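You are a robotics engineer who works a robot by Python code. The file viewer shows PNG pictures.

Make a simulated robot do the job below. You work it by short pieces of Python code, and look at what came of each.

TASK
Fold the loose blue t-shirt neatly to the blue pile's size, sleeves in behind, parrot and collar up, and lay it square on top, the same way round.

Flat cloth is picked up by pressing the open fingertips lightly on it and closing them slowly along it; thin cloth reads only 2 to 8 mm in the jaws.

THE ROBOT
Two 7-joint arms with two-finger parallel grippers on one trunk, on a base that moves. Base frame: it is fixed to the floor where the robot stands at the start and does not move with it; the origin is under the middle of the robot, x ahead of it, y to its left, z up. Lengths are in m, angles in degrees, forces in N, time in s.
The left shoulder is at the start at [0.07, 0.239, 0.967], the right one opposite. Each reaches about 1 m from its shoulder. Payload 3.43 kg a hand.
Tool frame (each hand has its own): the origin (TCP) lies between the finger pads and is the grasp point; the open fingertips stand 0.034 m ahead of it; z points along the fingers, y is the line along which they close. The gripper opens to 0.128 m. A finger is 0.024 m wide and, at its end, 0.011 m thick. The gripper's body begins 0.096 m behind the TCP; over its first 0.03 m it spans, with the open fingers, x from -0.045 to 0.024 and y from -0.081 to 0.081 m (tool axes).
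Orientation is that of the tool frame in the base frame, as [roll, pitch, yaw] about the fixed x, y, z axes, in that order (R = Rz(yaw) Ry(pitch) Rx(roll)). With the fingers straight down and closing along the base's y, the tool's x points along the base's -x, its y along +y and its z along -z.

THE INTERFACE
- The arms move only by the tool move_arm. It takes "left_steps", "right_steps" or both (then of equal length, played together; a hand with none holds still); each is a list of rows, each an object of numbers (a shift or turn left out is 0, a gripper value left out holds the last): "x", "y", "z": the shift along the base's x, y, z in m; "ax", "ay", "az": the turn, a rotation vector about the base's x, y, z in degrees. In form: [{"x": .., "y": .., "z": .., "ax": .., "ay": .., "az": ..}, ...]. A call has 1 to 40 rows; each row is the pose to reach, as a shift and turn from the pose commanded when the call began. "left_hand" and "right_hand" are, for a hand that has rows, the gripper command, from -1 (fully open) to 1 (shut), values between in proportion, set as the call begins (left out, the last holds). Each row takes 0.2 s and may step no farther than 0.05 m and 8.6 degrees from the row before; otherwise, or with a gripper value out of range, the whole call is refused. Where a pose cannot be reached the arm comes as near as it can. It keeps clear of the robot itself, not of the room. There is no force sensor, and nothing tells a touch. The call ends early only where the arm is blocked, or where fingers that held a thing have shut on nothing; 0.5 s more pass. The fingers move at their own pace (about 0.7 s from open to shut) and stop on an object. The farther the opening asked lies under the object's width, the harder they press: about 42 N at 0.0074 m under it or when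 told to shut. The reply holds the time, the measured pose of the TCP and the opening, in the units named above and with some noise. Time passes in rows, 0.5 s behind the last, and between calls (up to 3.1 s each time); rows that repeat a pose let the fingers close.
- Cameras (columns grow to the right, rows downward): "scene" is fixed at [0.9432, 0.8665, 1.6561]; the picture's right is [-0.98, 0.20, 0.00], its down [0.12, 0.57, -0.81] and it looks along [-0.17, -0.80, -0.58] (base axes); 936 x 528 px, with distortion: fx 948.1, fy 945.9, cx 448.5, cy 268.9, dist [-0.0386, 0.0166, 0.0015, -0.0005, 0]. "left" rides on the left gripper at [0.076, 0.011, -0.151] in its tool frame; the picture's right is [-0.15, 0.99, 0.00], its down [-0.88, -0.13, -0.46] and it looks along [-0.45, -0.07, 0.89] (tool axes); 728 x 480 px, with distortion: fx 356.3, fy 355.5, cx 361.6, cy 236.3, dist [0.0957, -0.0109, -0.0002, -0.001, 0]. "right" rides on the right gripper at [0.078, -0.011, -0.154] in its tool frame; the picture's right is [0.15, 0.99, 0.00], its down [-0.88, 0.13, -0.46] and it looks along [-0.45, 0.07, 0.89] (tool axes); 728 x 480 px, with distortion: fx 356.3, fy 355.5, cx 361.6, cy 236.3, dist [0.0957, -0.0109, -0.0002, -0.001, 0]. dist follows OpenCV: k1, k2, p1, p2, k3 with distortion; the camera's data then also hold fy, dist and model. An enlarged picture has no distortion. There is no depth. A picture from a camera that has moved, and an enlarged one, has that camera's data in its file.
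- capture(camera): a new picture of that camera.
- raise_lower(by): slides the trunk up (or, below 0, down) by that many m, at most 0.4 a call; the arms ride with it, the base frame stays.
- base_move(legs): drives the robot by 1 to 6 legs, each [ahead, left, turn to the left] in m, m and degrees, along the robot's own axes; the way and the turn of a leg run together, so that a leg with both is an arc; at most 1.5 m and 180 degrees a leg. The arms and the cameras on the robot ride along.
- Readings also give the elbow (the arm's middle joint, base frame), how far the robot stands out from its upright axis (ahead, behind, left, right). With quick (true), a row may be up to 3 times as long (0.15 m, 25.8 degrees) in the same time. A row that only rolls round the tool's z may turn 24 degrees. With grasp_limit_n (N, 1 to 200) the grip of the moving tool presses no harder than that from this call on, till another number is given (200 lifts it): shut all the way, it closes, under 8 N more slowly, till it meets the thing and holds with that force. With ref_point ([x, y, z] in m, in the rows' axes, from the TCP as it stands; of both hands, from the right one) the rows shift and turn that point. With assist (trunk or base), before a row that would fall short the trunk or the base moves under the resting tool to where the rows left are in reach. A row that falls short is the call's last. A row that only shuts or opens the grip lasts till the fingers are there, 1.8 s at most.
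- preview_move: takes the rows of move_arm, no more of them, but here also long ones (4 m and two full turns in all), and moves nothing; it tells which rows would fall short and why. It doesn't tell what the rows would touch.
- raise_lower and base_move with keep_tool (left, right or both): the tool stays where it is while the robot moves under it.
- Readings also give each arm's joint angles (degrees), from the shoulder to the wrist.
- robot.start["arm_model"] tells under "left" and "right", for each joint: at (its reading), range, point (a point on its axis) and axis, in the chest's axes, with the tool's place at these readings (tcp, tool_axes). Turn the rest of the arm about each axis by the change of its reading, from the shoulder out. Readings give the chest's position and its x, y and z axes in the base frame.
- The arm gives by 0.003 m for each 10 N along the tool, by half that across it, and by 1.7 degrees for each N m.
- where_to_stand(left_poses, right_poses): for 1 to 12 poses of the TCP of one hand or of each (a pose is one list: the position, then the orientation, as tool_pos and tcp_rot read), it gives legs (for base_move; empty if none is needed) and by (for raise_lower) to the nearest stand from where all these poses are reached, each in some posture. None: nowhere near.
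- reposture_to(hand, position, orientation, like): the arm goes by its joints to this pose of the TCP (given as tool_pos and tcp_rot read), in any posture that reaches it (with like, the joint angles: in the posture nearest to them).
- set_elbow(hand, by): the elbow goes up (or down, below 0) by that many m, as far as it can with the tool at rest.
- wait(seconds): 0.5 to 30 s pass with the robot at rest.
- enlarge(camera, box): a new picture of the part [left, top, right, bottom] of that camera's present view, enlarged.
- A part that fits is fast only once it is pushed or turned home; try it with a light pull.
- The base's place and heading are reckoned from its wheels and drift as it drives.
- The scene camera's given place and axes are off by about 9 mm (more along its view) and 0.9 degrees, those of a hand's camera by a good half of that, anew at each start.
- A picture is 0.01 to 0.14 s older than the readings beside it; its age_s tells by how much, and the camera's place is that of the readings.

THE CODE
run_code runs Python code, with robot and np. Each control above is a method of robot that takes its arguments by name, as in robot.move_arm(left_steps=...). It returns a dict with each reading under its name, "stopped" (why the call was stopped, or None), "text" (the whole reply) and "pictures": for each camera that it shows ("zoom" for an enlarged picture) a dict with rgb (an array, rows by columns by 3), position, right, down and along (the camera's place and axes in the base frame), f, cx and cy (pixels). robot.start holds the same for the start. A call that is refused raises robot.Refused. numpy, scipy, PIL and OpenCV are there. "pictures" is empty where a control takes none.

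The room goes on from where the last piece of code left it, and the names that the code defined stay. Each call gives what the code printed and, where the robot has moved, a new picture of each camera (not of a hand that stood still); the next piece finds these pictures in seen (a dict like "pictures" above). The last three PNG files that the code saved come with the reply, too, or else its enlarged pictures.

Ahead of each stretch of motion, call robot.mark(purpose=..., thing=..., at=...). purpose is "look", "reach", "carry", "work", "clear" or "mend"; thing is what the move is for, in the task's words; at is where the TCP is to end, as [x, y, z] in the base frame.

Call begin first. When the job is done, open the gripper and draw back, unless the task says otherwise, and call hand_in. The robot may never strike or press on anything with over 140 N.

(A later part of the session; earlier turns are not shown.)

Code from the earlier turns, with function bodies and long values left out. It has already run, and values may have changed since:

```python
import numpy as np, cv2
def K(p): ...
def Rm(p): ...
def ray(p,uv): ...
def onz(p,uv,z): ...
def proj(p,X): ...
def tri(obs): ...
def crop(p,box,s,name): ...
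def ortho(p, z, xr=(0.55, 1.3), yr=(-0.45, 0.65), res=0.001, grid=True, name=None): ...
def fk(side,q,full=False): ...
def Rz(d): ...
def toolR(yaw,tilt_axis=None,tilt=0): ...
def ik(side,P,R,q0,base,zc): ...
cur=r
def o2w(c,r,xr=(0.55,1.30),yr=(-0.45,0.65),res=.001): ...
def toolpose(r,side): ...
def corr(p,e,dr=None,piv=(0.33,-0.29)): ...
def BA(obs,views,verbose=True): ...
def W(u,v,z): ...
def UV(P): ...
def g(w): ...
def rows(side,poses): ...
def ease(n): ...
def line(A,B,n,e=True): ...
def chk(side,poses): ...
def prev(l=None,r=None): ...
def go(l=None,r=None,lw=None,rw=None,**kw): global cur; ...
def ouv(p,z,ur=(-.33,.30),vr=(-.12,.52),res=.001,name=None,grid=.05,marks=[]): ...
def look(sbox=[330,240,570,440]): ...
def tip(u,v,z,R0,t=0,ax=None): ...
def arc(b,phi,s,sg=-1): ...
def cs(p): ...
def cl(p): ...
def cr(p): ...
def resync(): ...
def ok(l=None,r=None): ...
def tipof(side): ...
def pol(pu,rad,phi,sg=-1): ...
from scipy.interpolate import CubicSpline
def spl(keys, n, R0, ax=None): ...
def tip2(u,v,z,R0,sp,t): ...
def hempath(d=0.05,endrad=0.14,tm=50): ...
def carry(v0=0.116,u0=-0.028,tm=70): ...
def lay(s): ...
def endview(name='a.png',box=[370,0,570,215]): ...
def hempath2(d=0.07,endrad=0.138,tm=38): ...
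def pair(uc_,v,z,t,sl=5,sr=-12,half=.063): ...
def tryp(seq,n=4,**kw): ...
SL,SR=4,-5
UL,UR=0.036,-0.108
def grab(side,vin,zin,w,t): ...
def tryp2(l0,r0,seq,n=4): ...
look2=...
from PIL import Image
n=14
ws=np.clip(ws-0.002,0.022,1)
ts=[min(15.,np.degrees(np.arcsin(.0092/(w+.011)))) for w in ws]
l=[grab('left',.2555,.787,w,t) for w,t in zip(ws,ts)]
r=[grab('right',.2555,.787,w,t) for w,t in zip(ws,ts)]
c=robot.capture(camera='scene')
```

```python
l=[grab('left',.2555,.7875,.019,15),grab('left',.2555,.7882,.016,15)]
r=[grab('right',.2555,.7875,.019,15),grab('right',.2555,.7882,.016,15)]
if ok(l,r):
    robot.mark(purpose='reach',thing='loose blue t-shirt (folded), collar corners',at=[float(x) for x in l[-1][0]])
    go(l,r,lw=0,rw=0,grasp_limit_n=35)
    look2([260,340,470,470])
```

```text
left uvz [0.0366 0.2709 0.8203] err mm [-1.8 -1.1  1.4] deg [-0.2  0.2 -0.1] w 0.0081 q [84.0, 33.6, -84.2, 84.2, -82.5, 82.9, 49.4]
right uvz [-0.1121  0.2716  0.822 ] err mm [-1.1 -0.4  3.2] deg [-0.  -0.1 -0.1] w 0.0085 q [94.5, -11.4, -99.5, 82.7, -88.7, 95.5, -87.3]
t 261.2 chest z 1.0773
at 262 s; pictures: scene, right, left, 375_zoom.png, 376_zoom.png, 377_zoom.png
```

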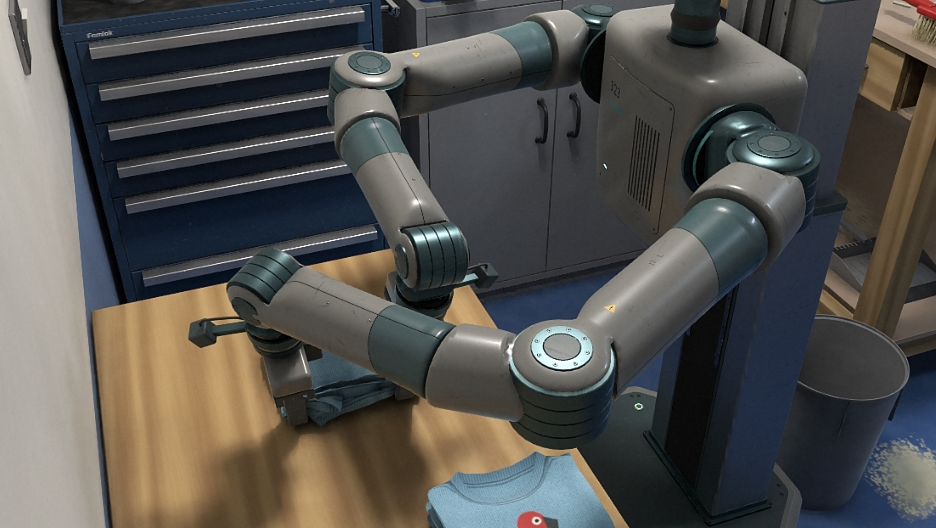

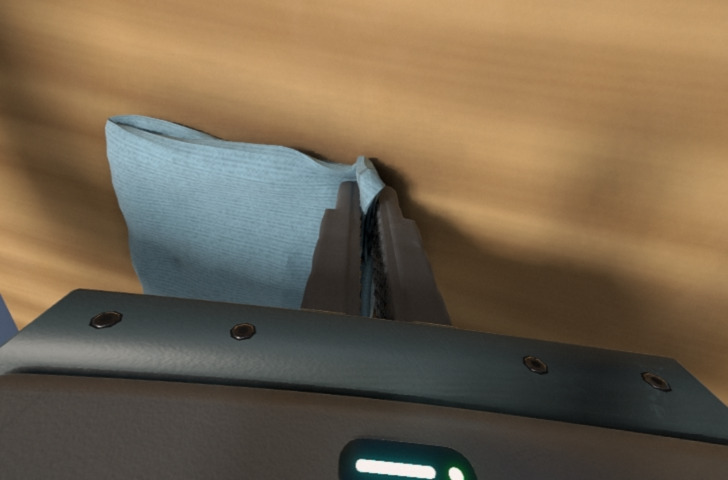

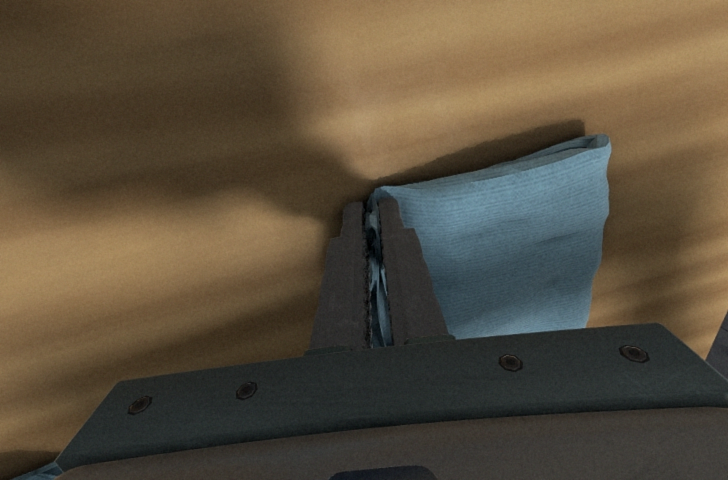

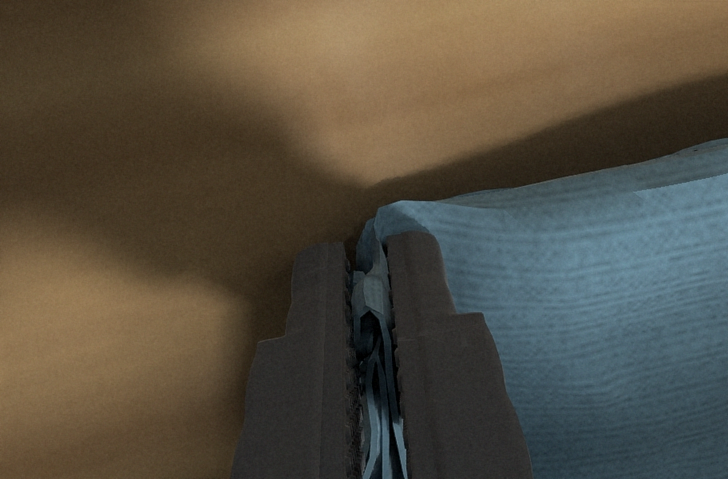

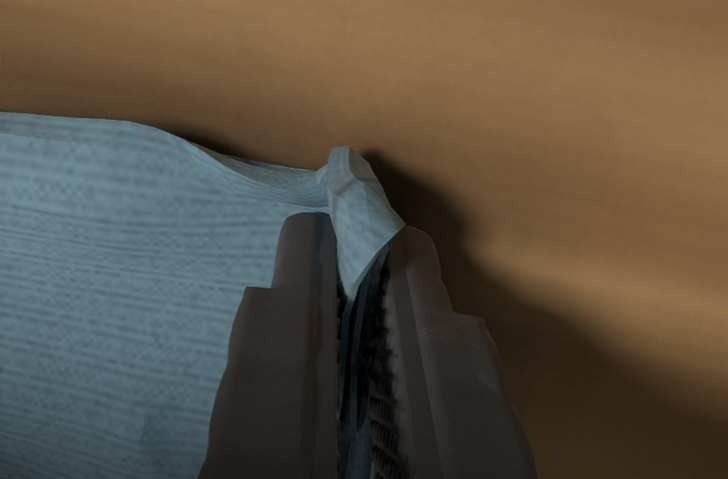

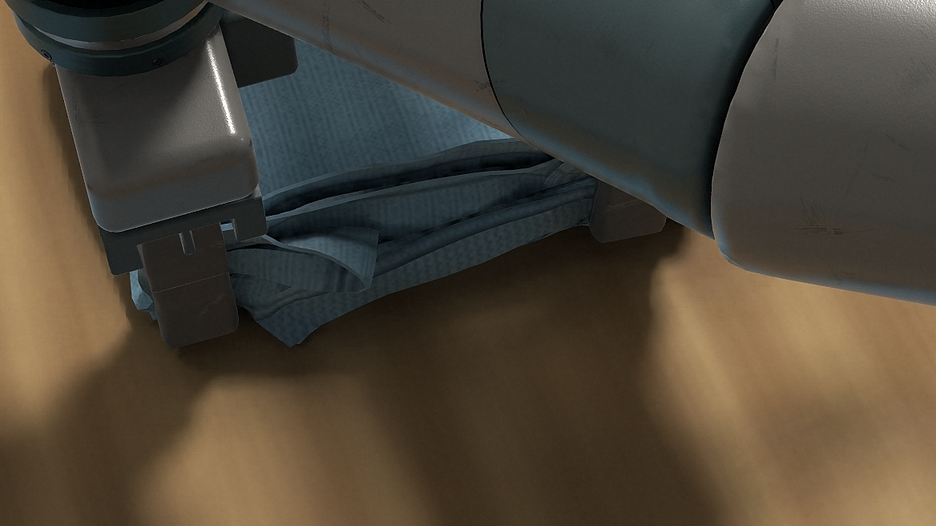

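```python
print(UL,UR,SL,SR,tipof('left'))
keys=np.array([[0,-.036,.2632,.7861,15],[1,-.036,.250,.825,9],[2,-.036,.222,.87,0]])
cs_=CubicSpline(keys[:,0],keys[:,1:],bc_type='natural')
P=[pair(*cs_(2*s),sl=SL,sr=SR,half=.072) for s in ease(7)]
l=[p[0] for p in P]; r=[p[1] for p in P]
if ok(l,r):
    robot.mark(purpose='carry',thing='loose blue t-shirt (folded)',at=[float(x) for x in l[-1][0]])
    go(l,r)
    robot.enlarge(camera='left',box=[260,80,620,320]);robot.enlarge(camera='right',box=[120,70,480,310]);robot.enlarge(camera='scene',box=[240,300,480,450])
```

```text
0.036 -0.108 4 -5 [0.036  0.2632 0.7861]
left uvz [0.0379 0.2218 0.9035] err mm [-0.4 -0.2 -0.4] deg [-0.   0.1  0.2] w 0.0078 q [94.7, 21.9, -87.7, 79.9, -83.1, 96.8, 59.0]
right uvz [-0.1114  0.2221  0.9037] err mm [-0.4  0.1 -0.2] deg [-0.2 -0.2  0.2] w 0.0078 q [98.4, 4.1, -89.8, 99.7, -87.1, 90.0, -84.8]
t 263.7 chest z 1.0772
at 264 s; pictures: scene, right, left, 381_zoom.png, 382_zoom.png, 383_zoom.png
```

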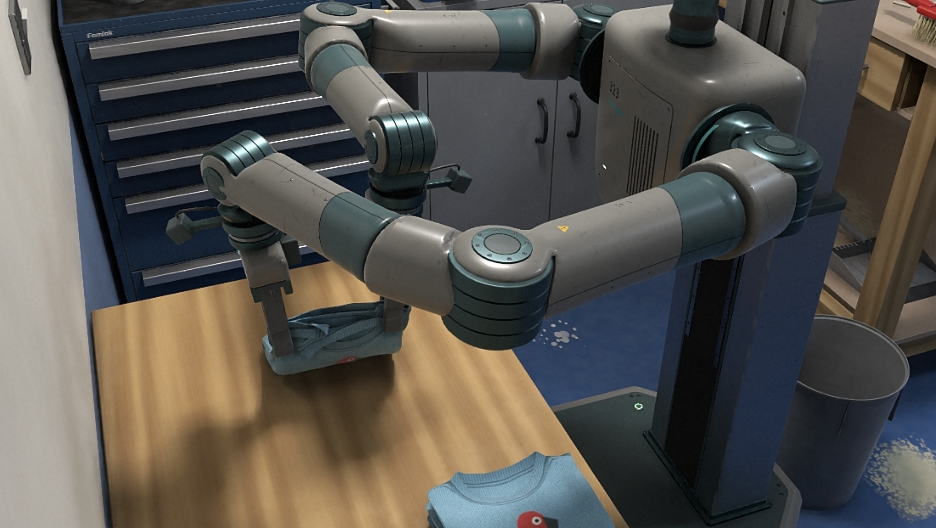

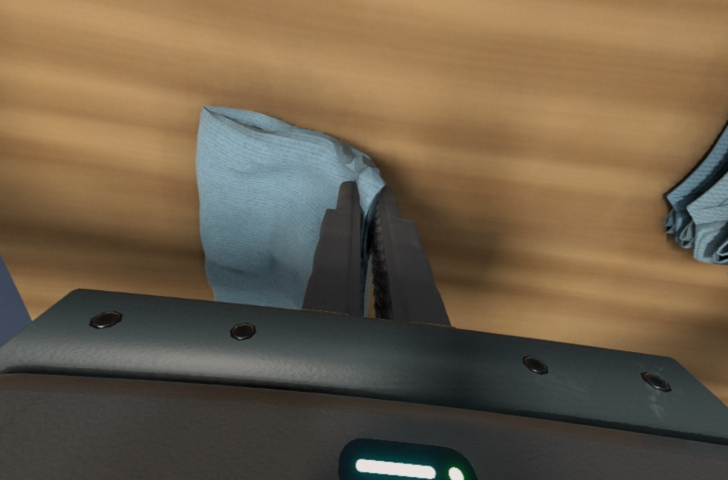

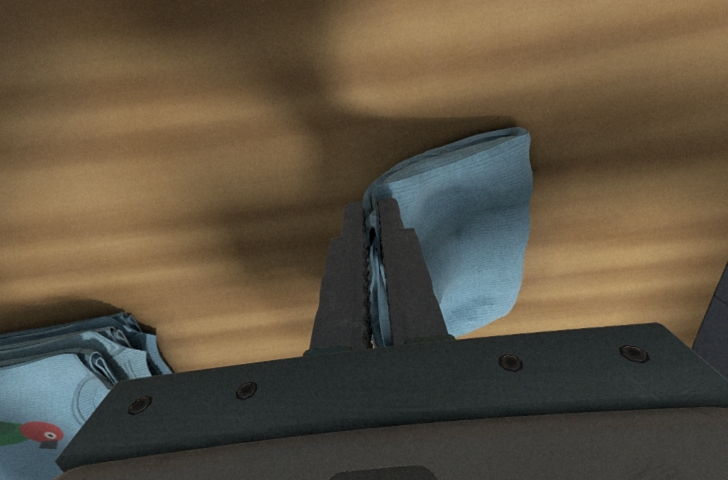

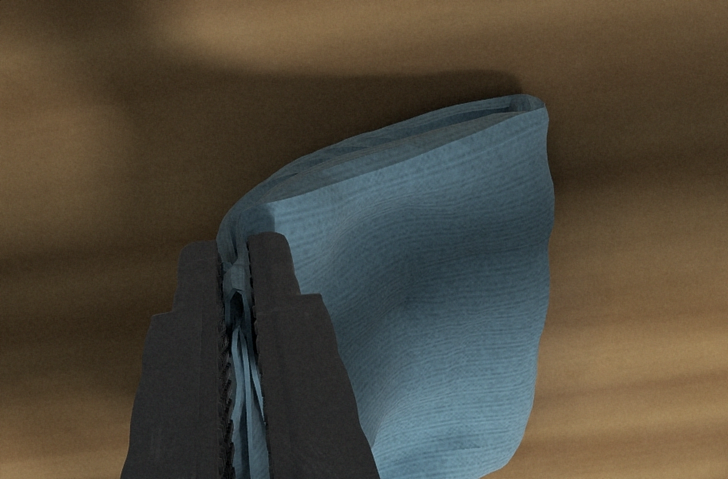

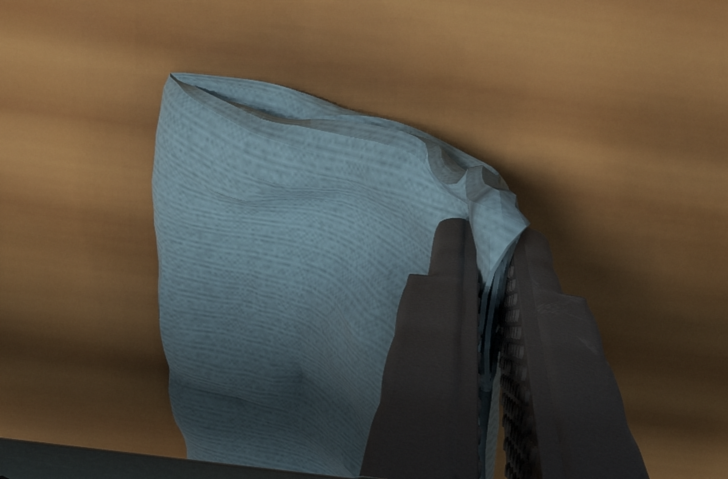

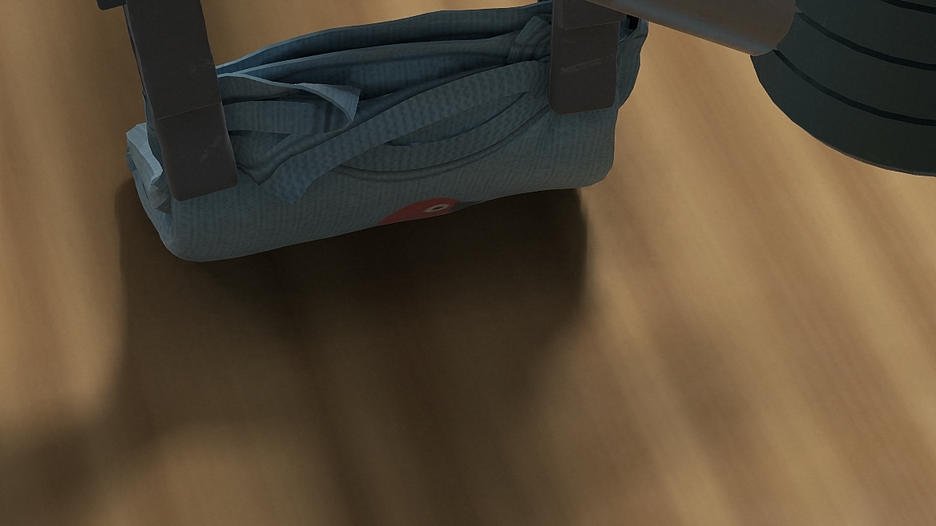

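```python
keys=np.array([[0,-.036,.222,.87,0],[1,-.040,.215,.955,-14],[2,-.085,.30,1.028,-35],[3,-.14,.46,1.045,-54],[4,-.163,.62,1.03,-62]])
cs_=CubicSpline(keys[:,0],keys[:,1:],bc_type='natural')
n=24
tt=np.arange(1,n+1)/n; ss=0.25*tt+0.75*(0.5-0.5*np.cos(np.pi*tt))
P=[pair(*cs_(4*s),sl=SL,sr=SR,half=.072) for s in ss]
l=[p[0] for p in P]; r=[p[1] for p in P]
print(np.round([cs_(4*s) for s in ss],3))
if ok(l,r):
    robot.mark(purpose='carry',thing='loose blue t-shirt (folded)',at=[float(x) for x in l[-1][0]])
    go(l,r)
```

```text
[[ -0.036   0.221   0.875  -0.664]
 [ -0.035   0.219   0.881  -1.642]
 [ -0.035   0.216   0.89   -2.938]
 [ -0.034   0.213   0.901  -4.568]
 [ -0.034   0.211   0.914  -6.566]
 [ -0.035   0.21    0.929  -8.992]
 [ -0.038   0.212   0.945 -11.934]
 [ -0.042   0.218   0.962 -15.507]
 [ -0.049   0.23    0.98  -19.748]
 [ -0.059   0.247   0.998 -24.538]
 [ -0.071   0.271   1.015 -29.696]
 [ -0.085   0.3     1.028 -35.   ]
 [ -0.099   0.334   1.037 -40.203]
 [ -0.113   0.371   1.043 -45.051]
 [ -0.126   0.409   1.045 -49.317]
 [ -0.136   0.446   1.045 -52.832]
 [ -0.145   0.48    1.044 -55.509]
 [ -0.15    0.511   1.042 -57.454]
 [ -0.154   0.538   1.04  -58.869]
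 [ -0.157   0.562   1.037 -59.911]
 [ -0.159   0.583   1.035 -60.691]
 [ -0.161   0.599   1.033 -61.278]
 [ -0.162   0.611   1.031 -61.71 ]
 [ -0.163   0.62    1.03  -62.   ]]
left uvz [-0.0896  0.5905  1.0449] err mm [-1.   0.5 -1. ] deg [ 0.2 -0.   0.1] w 0.0074 q [137.0, 33.2, -146.7, 111.2, -92.3, 109.8, 56.0]
right uvz [-0.2384  0.5904  1.0453] err mm [-0.5  0.3 -0.6] deg [-0.1 -0.2 -0.4] w 0.0074 q [89.0, -21.0, -76.5, 91.1, -123.5, 49.7, -56.5]
t 269.7 chest z 1.0766
at 270 s; pictures: scene, right, left
```

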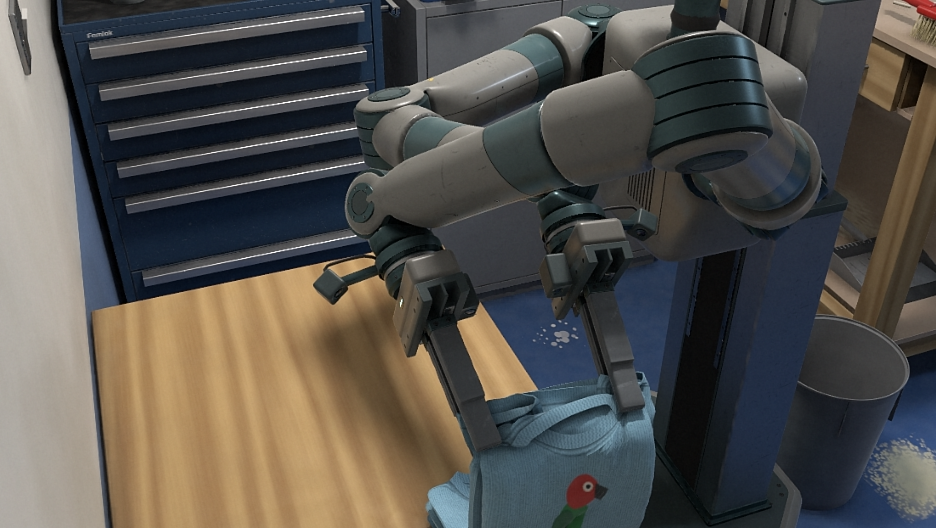

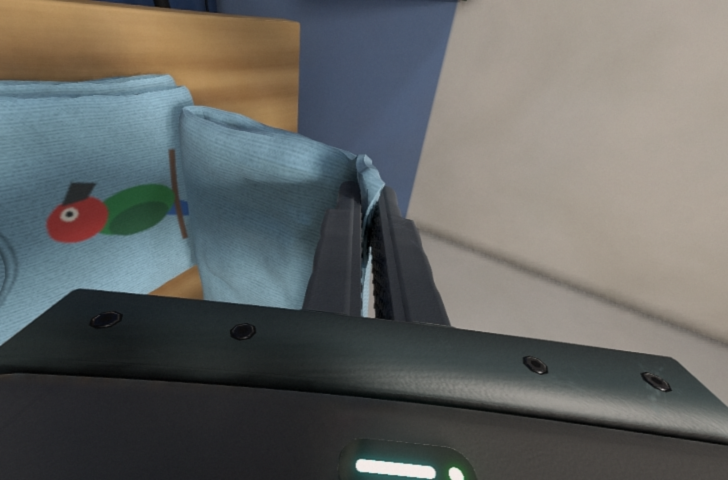

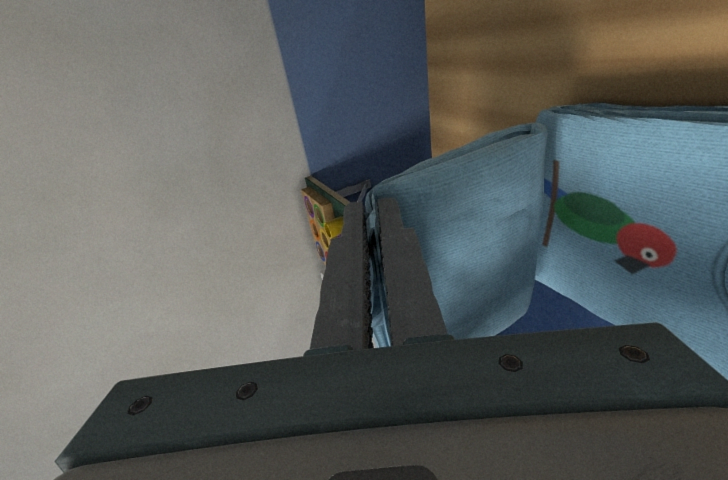

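```python
pL=robot.capture(camera='left')['pictures']['left']; pR=robot.capture(camera='right')['pictures']['right']
def crop(p,box,name,k=4):
    im=Image.fromarray(p['rgb']).crop(box); im=im.resize((im.width*k,im.height*k),Image.LANCZOS); 
    a=np.array(im).astype(float)/255; Image.fromarray((a**0.75*255).astype('u1')).save(name)
crop(pL,(440,90,660,350),'a.png'); crop(pR,(100,60,320,320),'b.png')
zs=robot.enlarge(camera='scene',box=[410,350,690,528])['pictures']['zoom']; Image.fromarray(zs['rgb']).save('c.png')
```

```text
at 272 s; pictures: a.png, b.png, c.png
```

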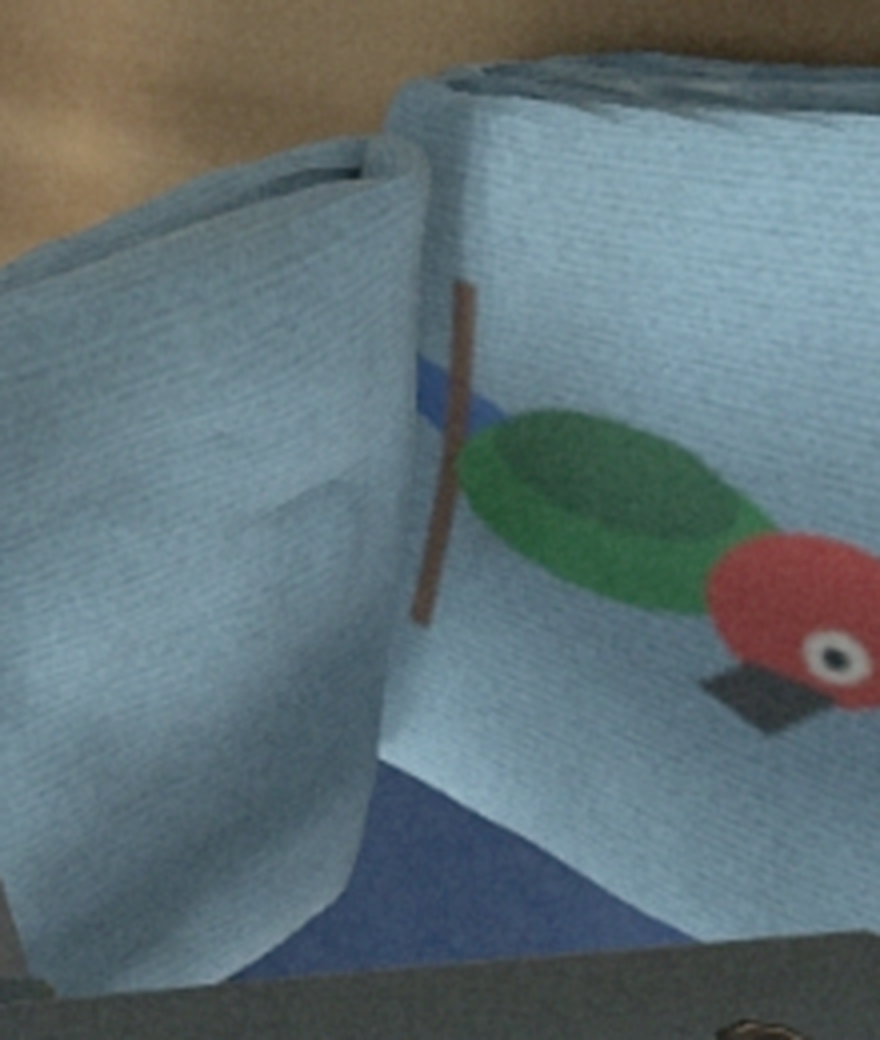

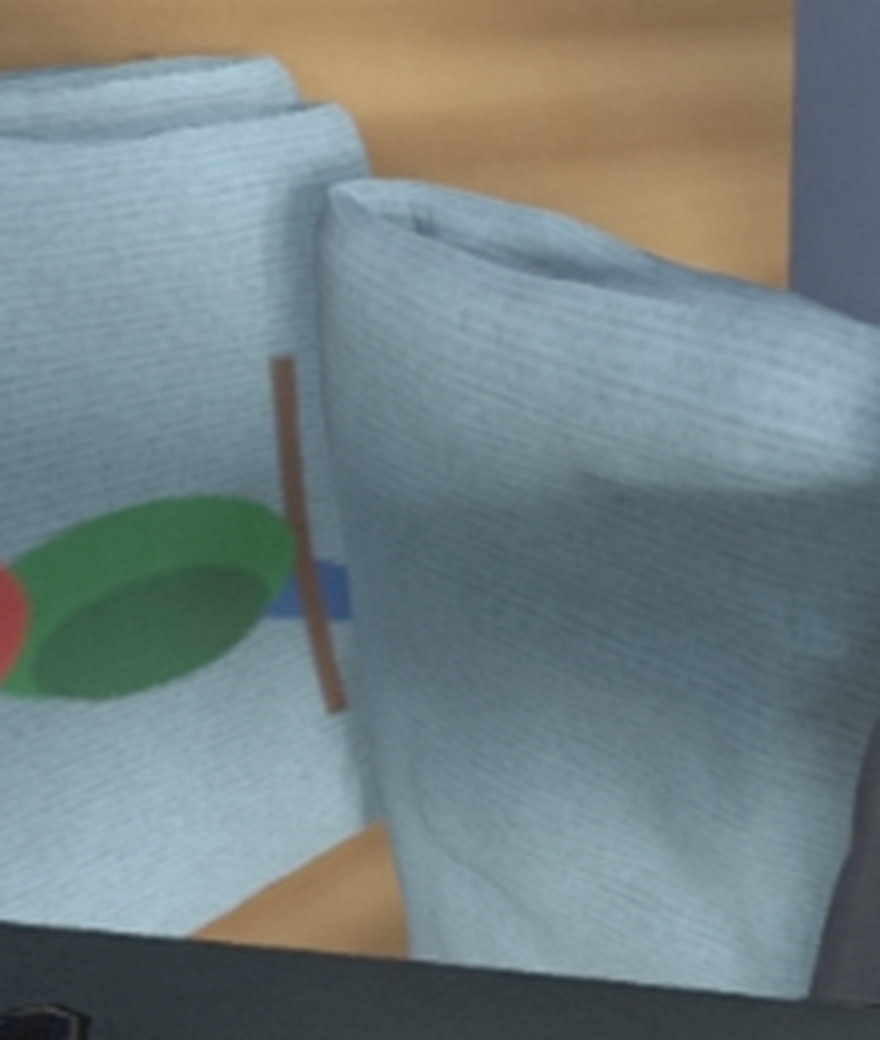

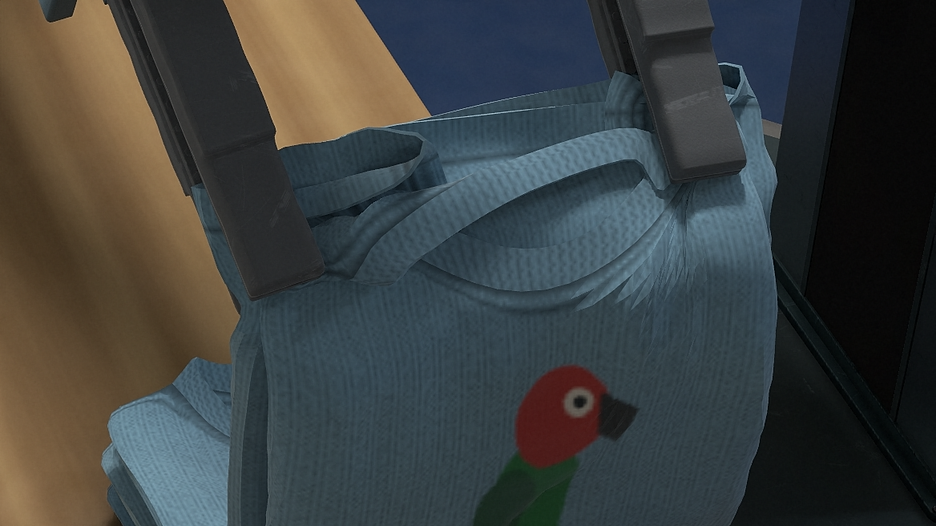

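```python
Lc=cl(pL); Rc=cr(pR)
fa=lambda x,y:(440+x/4-.375,90+y/4-.375); fb=lambda x,y:(100+x/4-.375,60+y/4-.375)
def T(a,b,nm):
    X,e=tri([(Lc,fa(*a)),(Rc,fb(*b))]); print(nm,UV(X),e); return X
T((345,890),(335,190),'near fold corner')
T((465,283),(335,710),'perch far end'); T((421,625),(283,357),'perch near end')
X,e=tri([(Lc,(648.3,254.2)),(Rc,(69,214))]); print('eye',UV(X),e)
# far fold corner for several heights
for z in (.86,.87,.88,.89): print(z,UV(onz(Lc,fa(410,150),z)),UV(onz(Lc,fa(428,175),z)), UV(onz(Rc,fb(335,190),z)))
for z in (.825,.83,.836): print('pile corners',z,UV(onz(Lc,fa(410,85),z)),UV(onz(Rc,fb(335,105),z)),UV(onz(Lc,fa(880,115),z)),UV(onz(Rc,fb(0,140),z)),UV(onz(Lc,fa(700,940),z)),UV(onz(Rc,fb(190,935),z)))
```

```text
near fold corner [-0.2517  0.6267  0.8828] [0.0003, 0.0003]
perch far end [-0.1177  0.6468  0.8381] [0.0013, 0.0013]
perch near end [-0.205   0.6464  0.8379] [0.0008, 0.0008]
eye [-0.1743  0.5675  0.8359] [0.0008, 0.0008]
0.86 [-0.0841  0.6486  0.86  ] [-0.0883  0.644   0.86  ] [-0.244   0.6451  0.86  ]
0.87 [-0.0804  0.6409  0.87  ] [-0.0844  0.6365  0.87  ] [-0.2473  0.6372  0.87  ]
0.88 [-0.0767  0.6332  0.88  ] [-0.0806  0.629   0.88  ] [-0.2507  0.6292  0.88  ]
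0.89 [-0.073   0.6256  0.89  ] [-0.0767  0.6215  0.89  ] [-0.254   0.6213  0.89  ]
pile corners 0.825 [-0.0834  0.6775  0.825 ] [-0.2489  0.6755  0.825 ] [-0.0804  0.5905  0.825 ] [-0.2467  0.6101  0.825 ] [-0.2643  0.5814  0.825 ] [-0.065   0.6105  0.825 ]
pile corners 0.83 [-0.0818  0.6736  0.83  ] [-0.2503  0.6715  0.83  ] [-0.0788  0.5881  0.83  ] [-0.2481  0.6073  0.83  ] [-0.2595  0.5791  0.83  ] [-0.0696  0.6077  0.83  ]
pile corners 0.836 [-0.0798  0.669   0.836 ] [-0.2519  0.6667  0.836 ] [-0.0769  0.5853  0.836 ] [-0.2498  0.6039  0.836 ] [-0.2538  0.5765  0.836 ] [-0.0753  0.6043  0.836 ]
at 272 s; pictures: none, as the robot has not moved
```

```python
def path(keys,n,a=0.25):
    keys=np.array(keys,float); c=CubicSpline(keys[:,0],keys[:,1:],bc_type='natural')
    tt=np.arange(1,n+1)/n; ss=a*tt+(1-a)*(0.5-0.5*np.cos(np.pi*tt))
    Q=[c(keys[0,0]+(keys[-1,0]-keys[0,0])*s) for s in ss]
    P=[pair(*q,sl=SL,sr=SR,half=.072) for q in Q]
    return [p[0] for p in P],[p[1] for p in P],np.array(Q)
for t in (-62,-68,-74,-80):
    l,r,Q=path([[0,-.163,.62,1.03,-62],[1,-.163,.648,1.012,(t-62)/2],[2,-.163,.662,.986,t]],7)
    print(t,ok(l,r))
```

```text
right hand would fall short: row 5, 6, 7 (row 5: joint 2 at its end (1 is at the shoulder); short by 0.011 m and 0.0 degrees; no clear posture reaches the last pose from here; it does with the base 0.071 m ahead and 0.071 to the left; it does with the tool turned by [10.0, 6.0, 10.0] degrees about the base axes; with assist the robot looks for a place from which the rows are in reach)
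-62 False
-68 True
left hand would fall short: row 5, 6, 7 (row 5: joint 3, 6 at its end (1 is at the shoulder); short by 0.004 m and 1.0 degrees; another posture of the arm reaches the last pose; with assist the robot looks for a place from which the rows are in reach)
-74 False
left hand would fall short: row 4, 5, 6, 7 (row 4: joint 3, 6 at its end (1 is at the shoulder); short by 0.007 m and 3.0 degrees; another posture of the arm reaches the last pose; with assist the robot looks for a place from which the rows are in reach)
-80 False
at 272 s; pictures: scene
```

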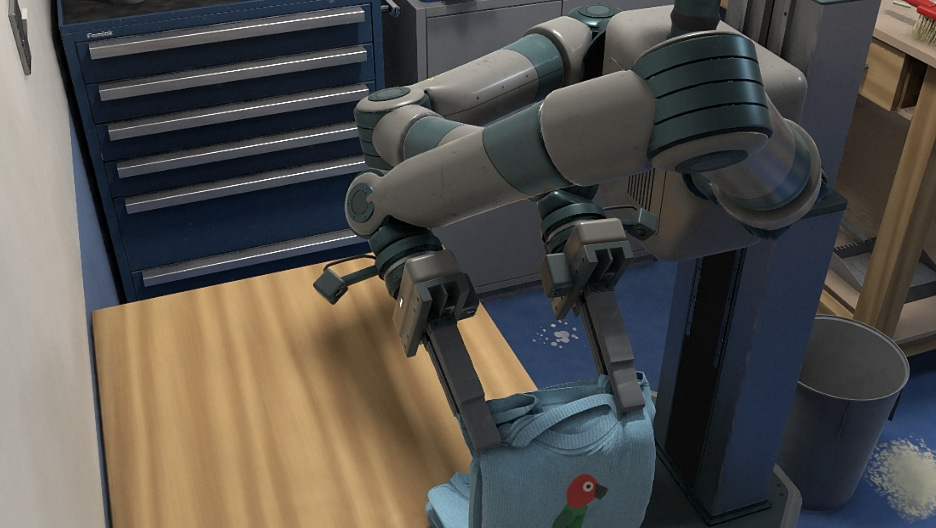

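```python
l,r,Q=path([[0,-.163,.62,1.03,-62],[1,-.163,.648,1.012,-65.5],[2,-.163,.661,.986,-68]],8)
l2,r2,Q2=path([[0,-.163,.661,.986,-68],[1,-.163,.640,.955,-68],[2,-.163,.595,.915,-68],[3,-.163,.552,.88,-68],[4,-.163,.526,.856,-68]],16)
print(ok(l+l2,r+r2))
if ok(l,r):
    robot.mark(purpose='carry',thing='loose blue t-shirt (folded)',at=[float(x) for x in l[-1][0]])
    go(l,r)
    pL=robot.capture(camera='left')['pictures']['left']; pR=robot.capture(camera='right')['pictures']['right']
    crop(pL,(440,70,700,350),'a.png'); crop(pR,(60,40,320,320),'b.png')
```

```text
True
left uvz [-0.089   0.63    0.9982] err mm [-0.4  0.5 -0.5] deg [0.  0.1 0.3] w 0.0074 q [129.4, 37.5, -147.1, 111.8, -102.3, 113.4, 59.1]
right uvz [-0.2378  0.6297  0.9986] err mm [ 0.2  0.1 -0.1] deg [-0.1 -0.  -0.2] w 0.0074 q [88.4, -23.4, -86.9, 86.2, -134.5, 35.2, -45.4]
t 273.7 chest z 1.0778
at 275 s; pictures: scene, right, left, a.png, b.png
```

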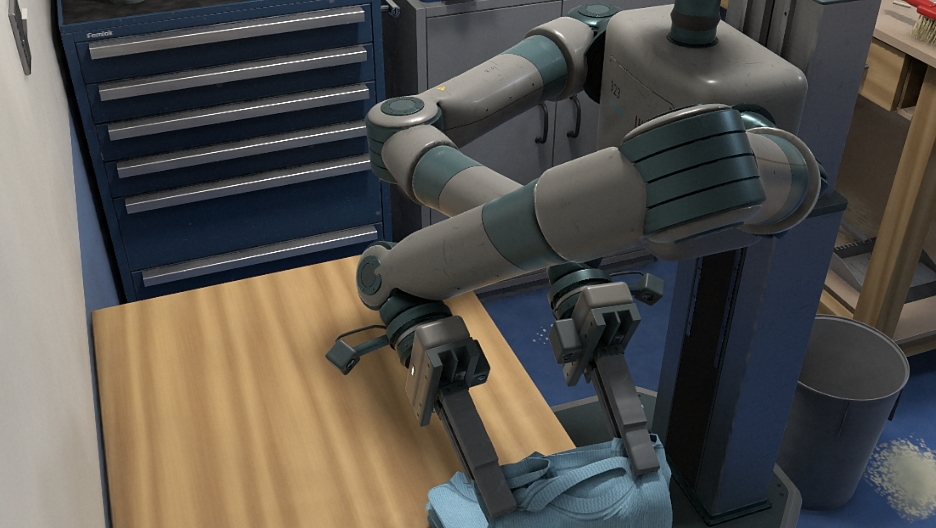

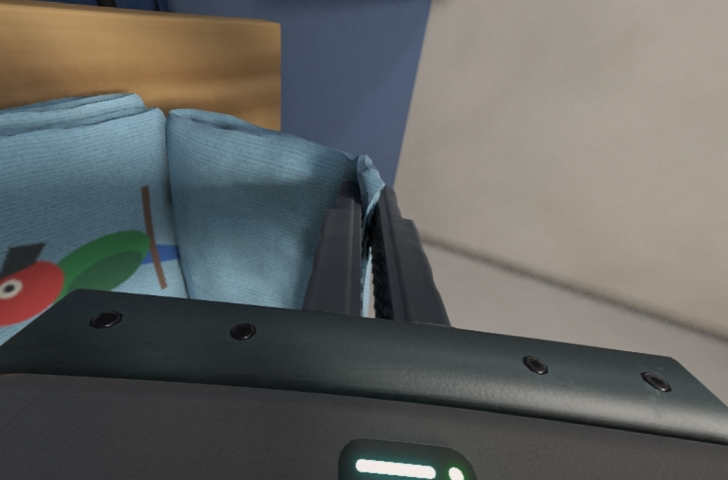

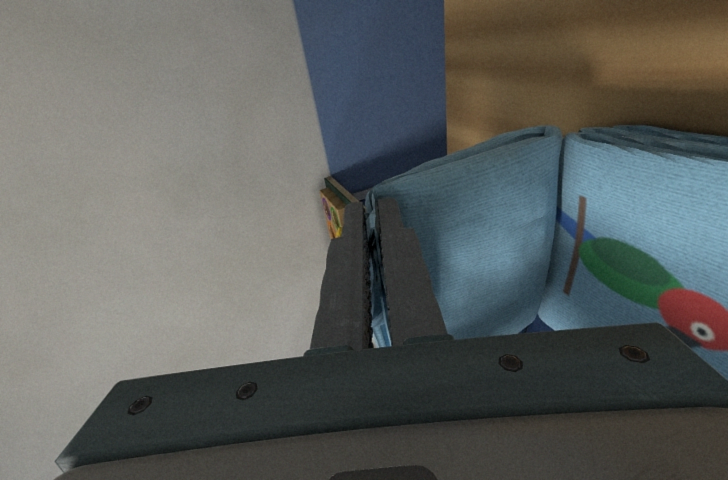

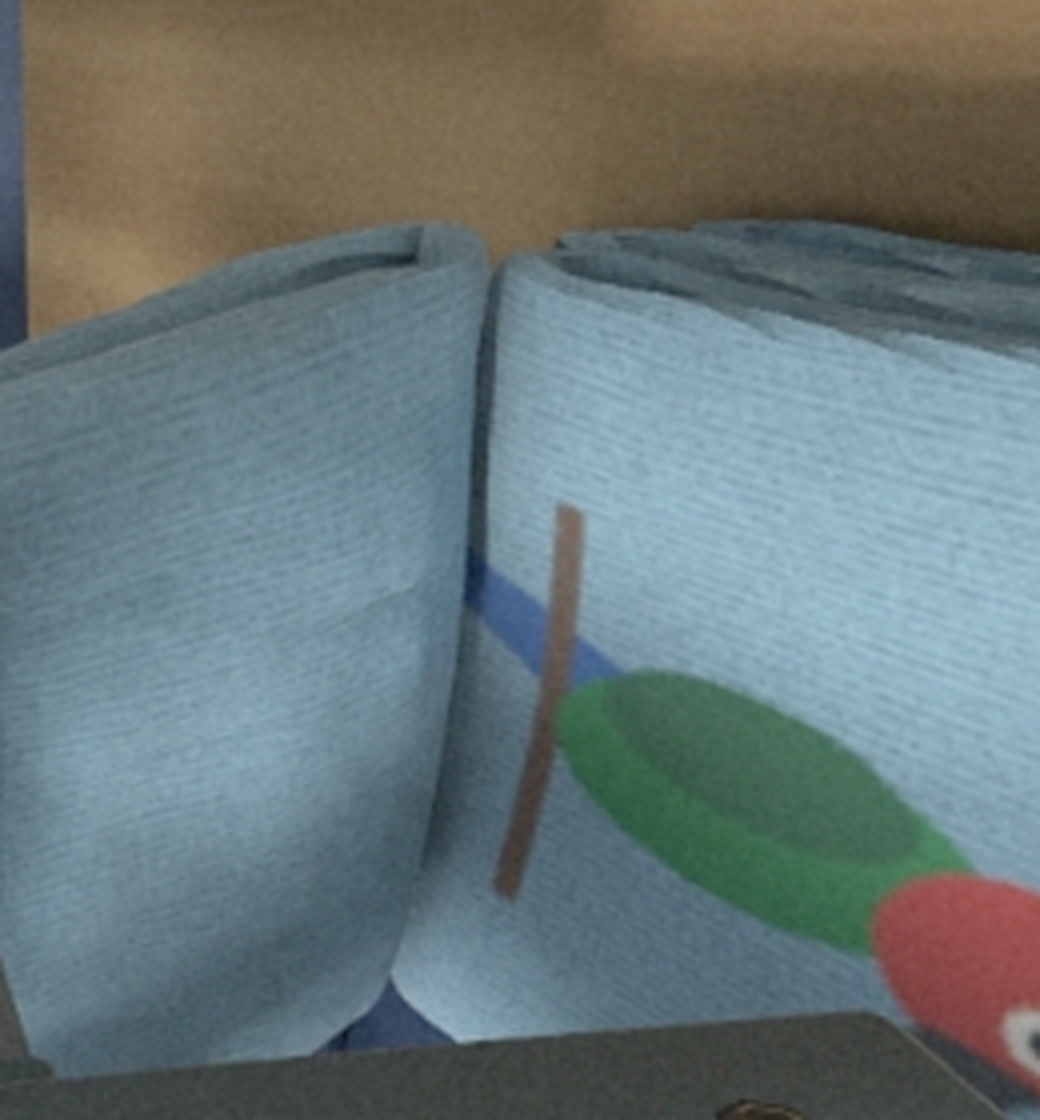

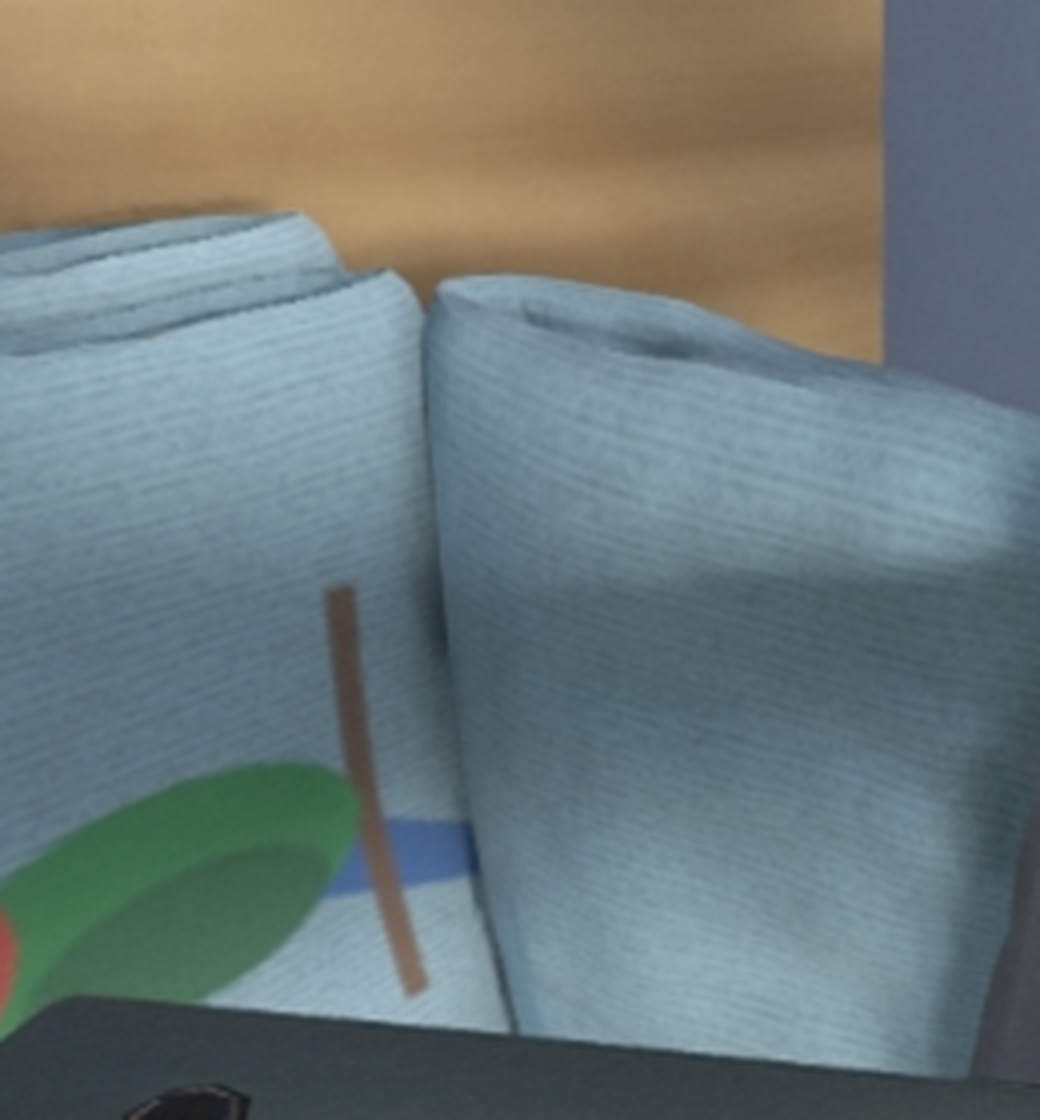

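```python
l,r,Q=path([[0,-.163,.661,.986,-68],[1,-.163,.627,.968,-68],[2,-.163,.590,.939,-68],[3,-.163,.556,.905,-68],[4,-.163,.530,.864,-68]],16,a=.4)
print(np.round(np.c_[Q[:,1:3],np.hypot(Q[:,1]-.672,Q[:,2]-.843)],3))
if ok(l,r):
    robot.mark(purpose='carry',thing='loose blue t-shirt (folded)',at=[float(x) for x in l[-1][0]])
    go(l,r)
    robot.enlarge(camera='left',box=[250,110,560,350]);robot.enlarge(camera='right',box=[180,90,490,330]);robot.enlarge(camera='scene',box=[390,390,640,528])
```

```text
[[0.657 0.984 0.142]
 [0.651 0.981 0.14 ]
 [0.644 0.978 0.138]
 [0.636 0.973 0.135]
 [0.626 0.967 0.133]
 [0.615 0.959 0.13 ]
 [0.602 0.95  0.127]
 [0.59  0.939 0.126]
 [0.578 0.928 0.127]
 [0.567 0.917 0.129]
 [0.557 0.906 0.131]
 [0.549 0.895 0.134]
 [0.542 0.885 0.136]
 [0.537 0.876 0.139]
 [0.533 0.869 0.141]
 [0.53  0.864 0.144]]
left uvz [-0.0892  0.4991  0.8764] err mm [-0.6  0.5 -0.3] deg [0.  0.1 0.3] w 0.0074 q [110.4, 23.0, -139.1, 108.4, -93.2, 113.8, 79.3]
right uvz [-0.2384  0.4991  0.8763] err mm [-0.4  0.5 -0.4] deg [-0.1 -0.  -0.2] w 0.0074 q [72.5, -5.9, -92.5, 107.5, -152.3, 38.5, -42.3]
t 282.6 chest z 1.0776
at 284 s; pictures: scene, right, left, 404_zoom.png, 405_zoom.png, 406_zoom.png
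```

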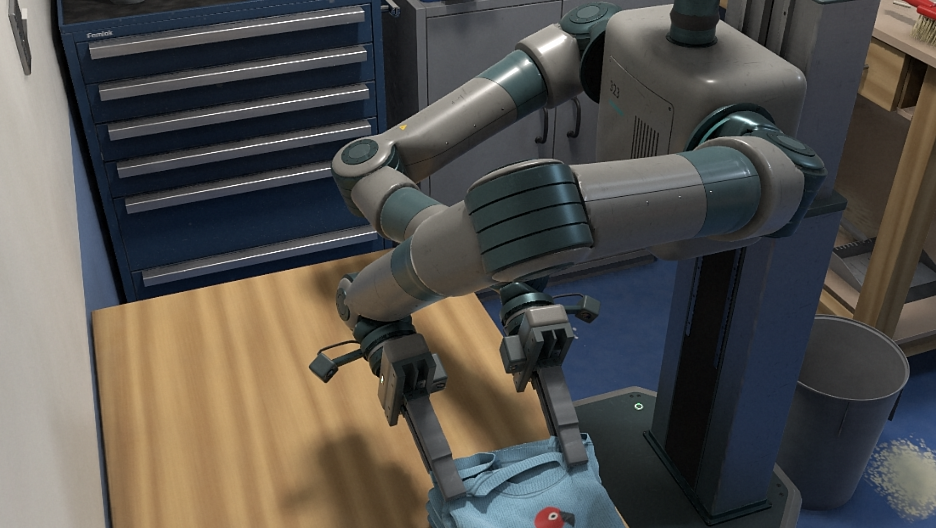

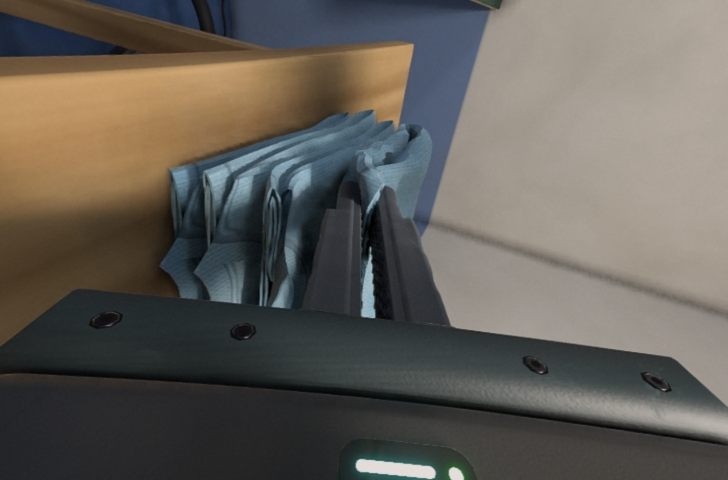

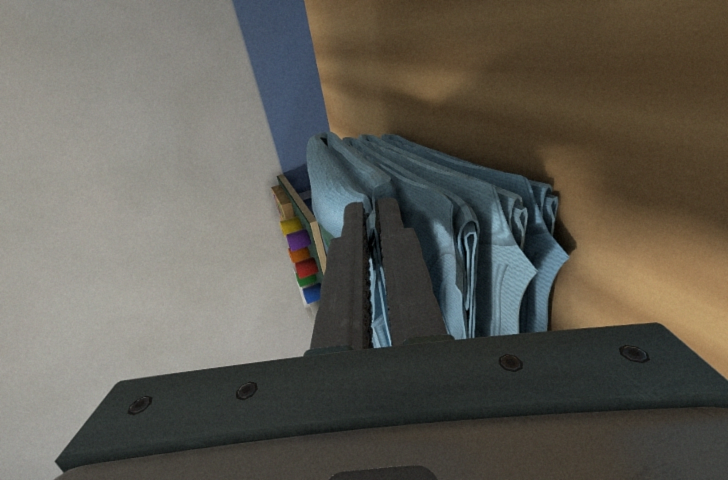

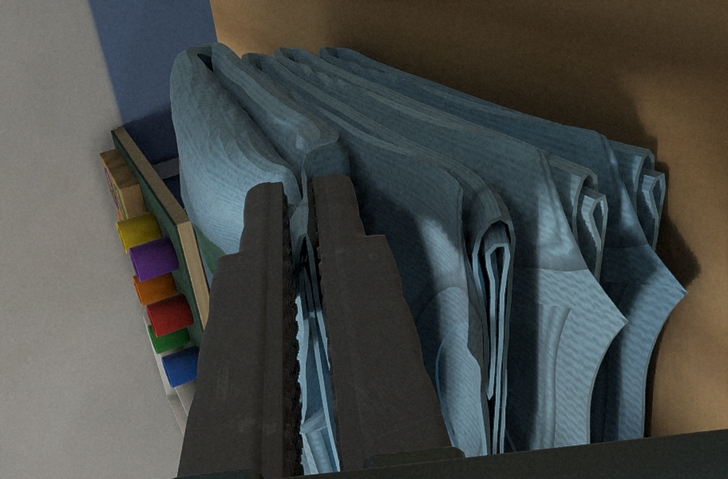

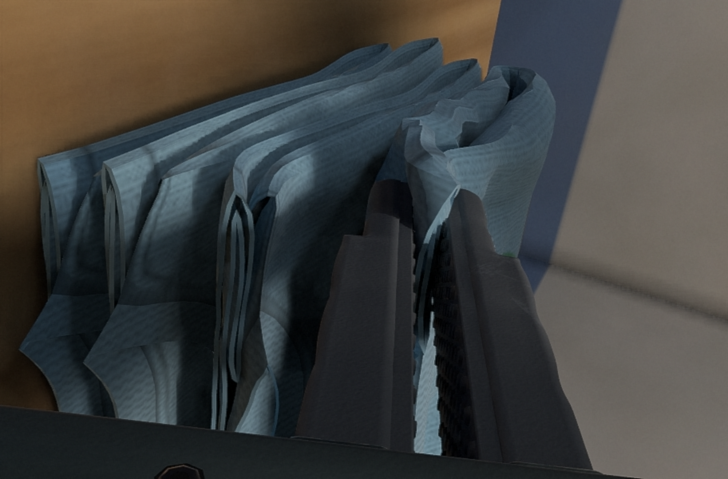

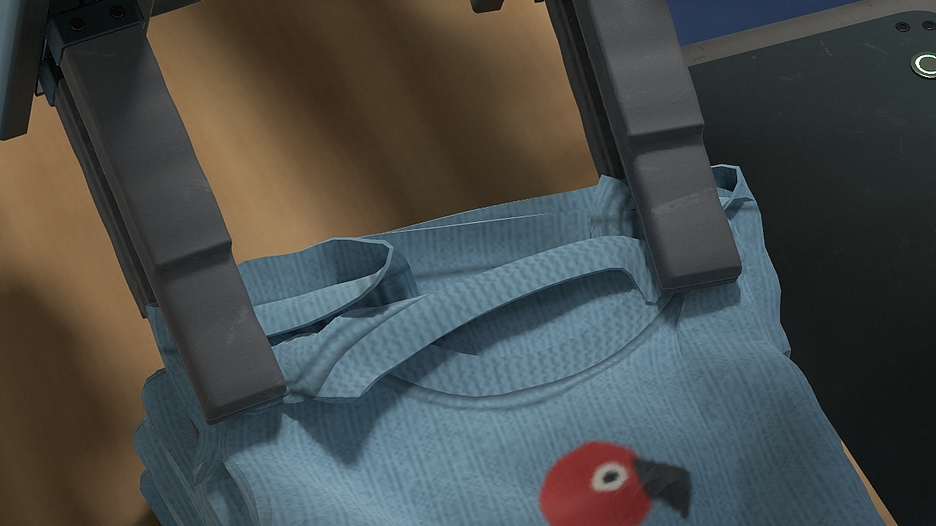

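```python
zL=robot.enlarge(camera='left',box=[280,115,430,215])['pictures']['zoom']
zR=robot.enlarge(camera='right',box=[310,95,460,195])['pictures']['zoom']
zS=robot.enlarge(camera='scene',box=[390,390,640,528])['pictures']['zoom']
def sv(z,name,g=.7): 
    a=z['rgb'].astype(float)/255; Image.fromarray((a**g*255).astype('u1')).save(name)
sv(zL,'a.png'); sv(zR,'b.png')
def onu(p,uv,u):
    v=ray(p,uv); o=np.array(p['position']); a=UV(o); d=UV(o+v)-a; return a+d*(u-a[0])/d[0]
for z in (.845,.855,.865): print('eye',z,UV(onz(cs(zS),(609,477),z)))
print('cam L',UV(np.array(zL['position'])),'cam R',UV(np.array(zR['position'])))
```

```text
eye 0.845 [-0.1857  0.5793  0.845 ]
eye 0.855 [-0.1817  0.5868  0.855 ]
eye 0.865 [-0.1777  0.5942  0.865 ]
cam L [-0.0013  0.3616  0.9199] cam R [-0.3298  0.3594  0.9209]
at 289 s; pictures: a.png, b.png
```

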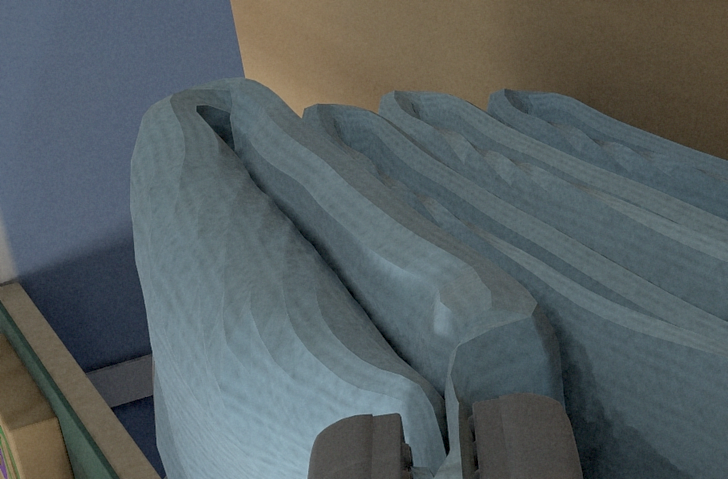

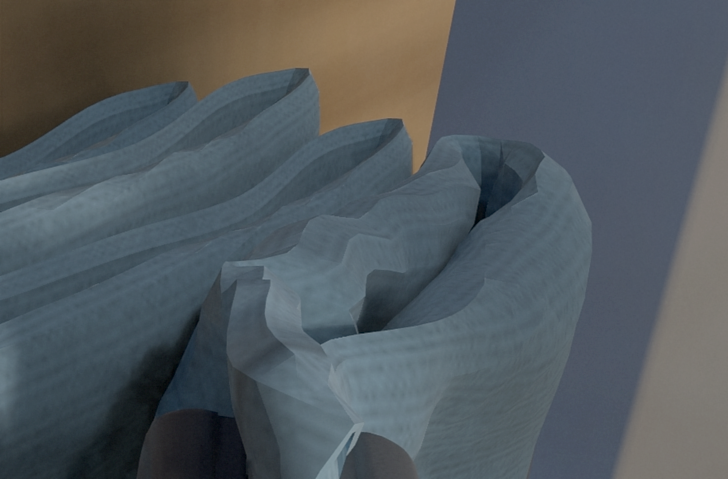

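```python
for u in (-.070,-.076,-.082):
    print(u,'mine',onu(cl(zL),(205,85),u),'pile top',onu(cl(zL),(315,105),u),'2nd',onu(cl(zL),(395,92),u),'3rd',onu(cl(zL),(503,90),u))
for u in (-.245,-.251,-.257):
    print(u,'mine',onu(cr(zR),(500,140),u),'pile top',onu(cr(zR),(400,120),u),'2nd',onu(cr(zR),(303,69),u),'3rd',onu(cr(zR),(184,82),u))
```

```text
-0.07 mine [-0.07    0.6721  0.8499] pile top [-0.07    0.641   0.8393] 2nd [-0.07    0.6361  0.8262] 3rd [-0.07    0.6211  0.8126]
-0.076 mine [-0.076   0.6956  0.8439] pile top [-0.076   0.6621  0.8326] 2nd [-0.076   0.6569  0.8185] 3rd [-0.076   0.6408  0.8039]
-0.082 mine [-0.082  0.719  0.838] pile top [-0.082   0.6832  0.8259] 2nd [-0.082   0.6777  0.8108] 3rd [-0.082   0.6605  0.7952]
-0.245 mine [-0.245   0.6973  0.8451] pile top [-0.245   0.6936  0.8254] 2nd [-0.245   0.7167  0.7959] 3rd [-0.245   0.6815  0.7838]
-0.251 mine [-0.251   0.6715  0.8507] pile top [-0.251   0.6681  0.8325] 2nd [-0.251   0.6895  0.8052] 3rd [-0.251   0.6569  0.794 ]
-0.257 mine [-0.257   0.6458  0.8563] pile top [-0.257   0.6427  0.8395] 2nd [-0.257   0.6623  0.8145] 3rd [-0.257   0.6324  0.8042]
at 289 s; pictures: none, as the robot has not moved
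```

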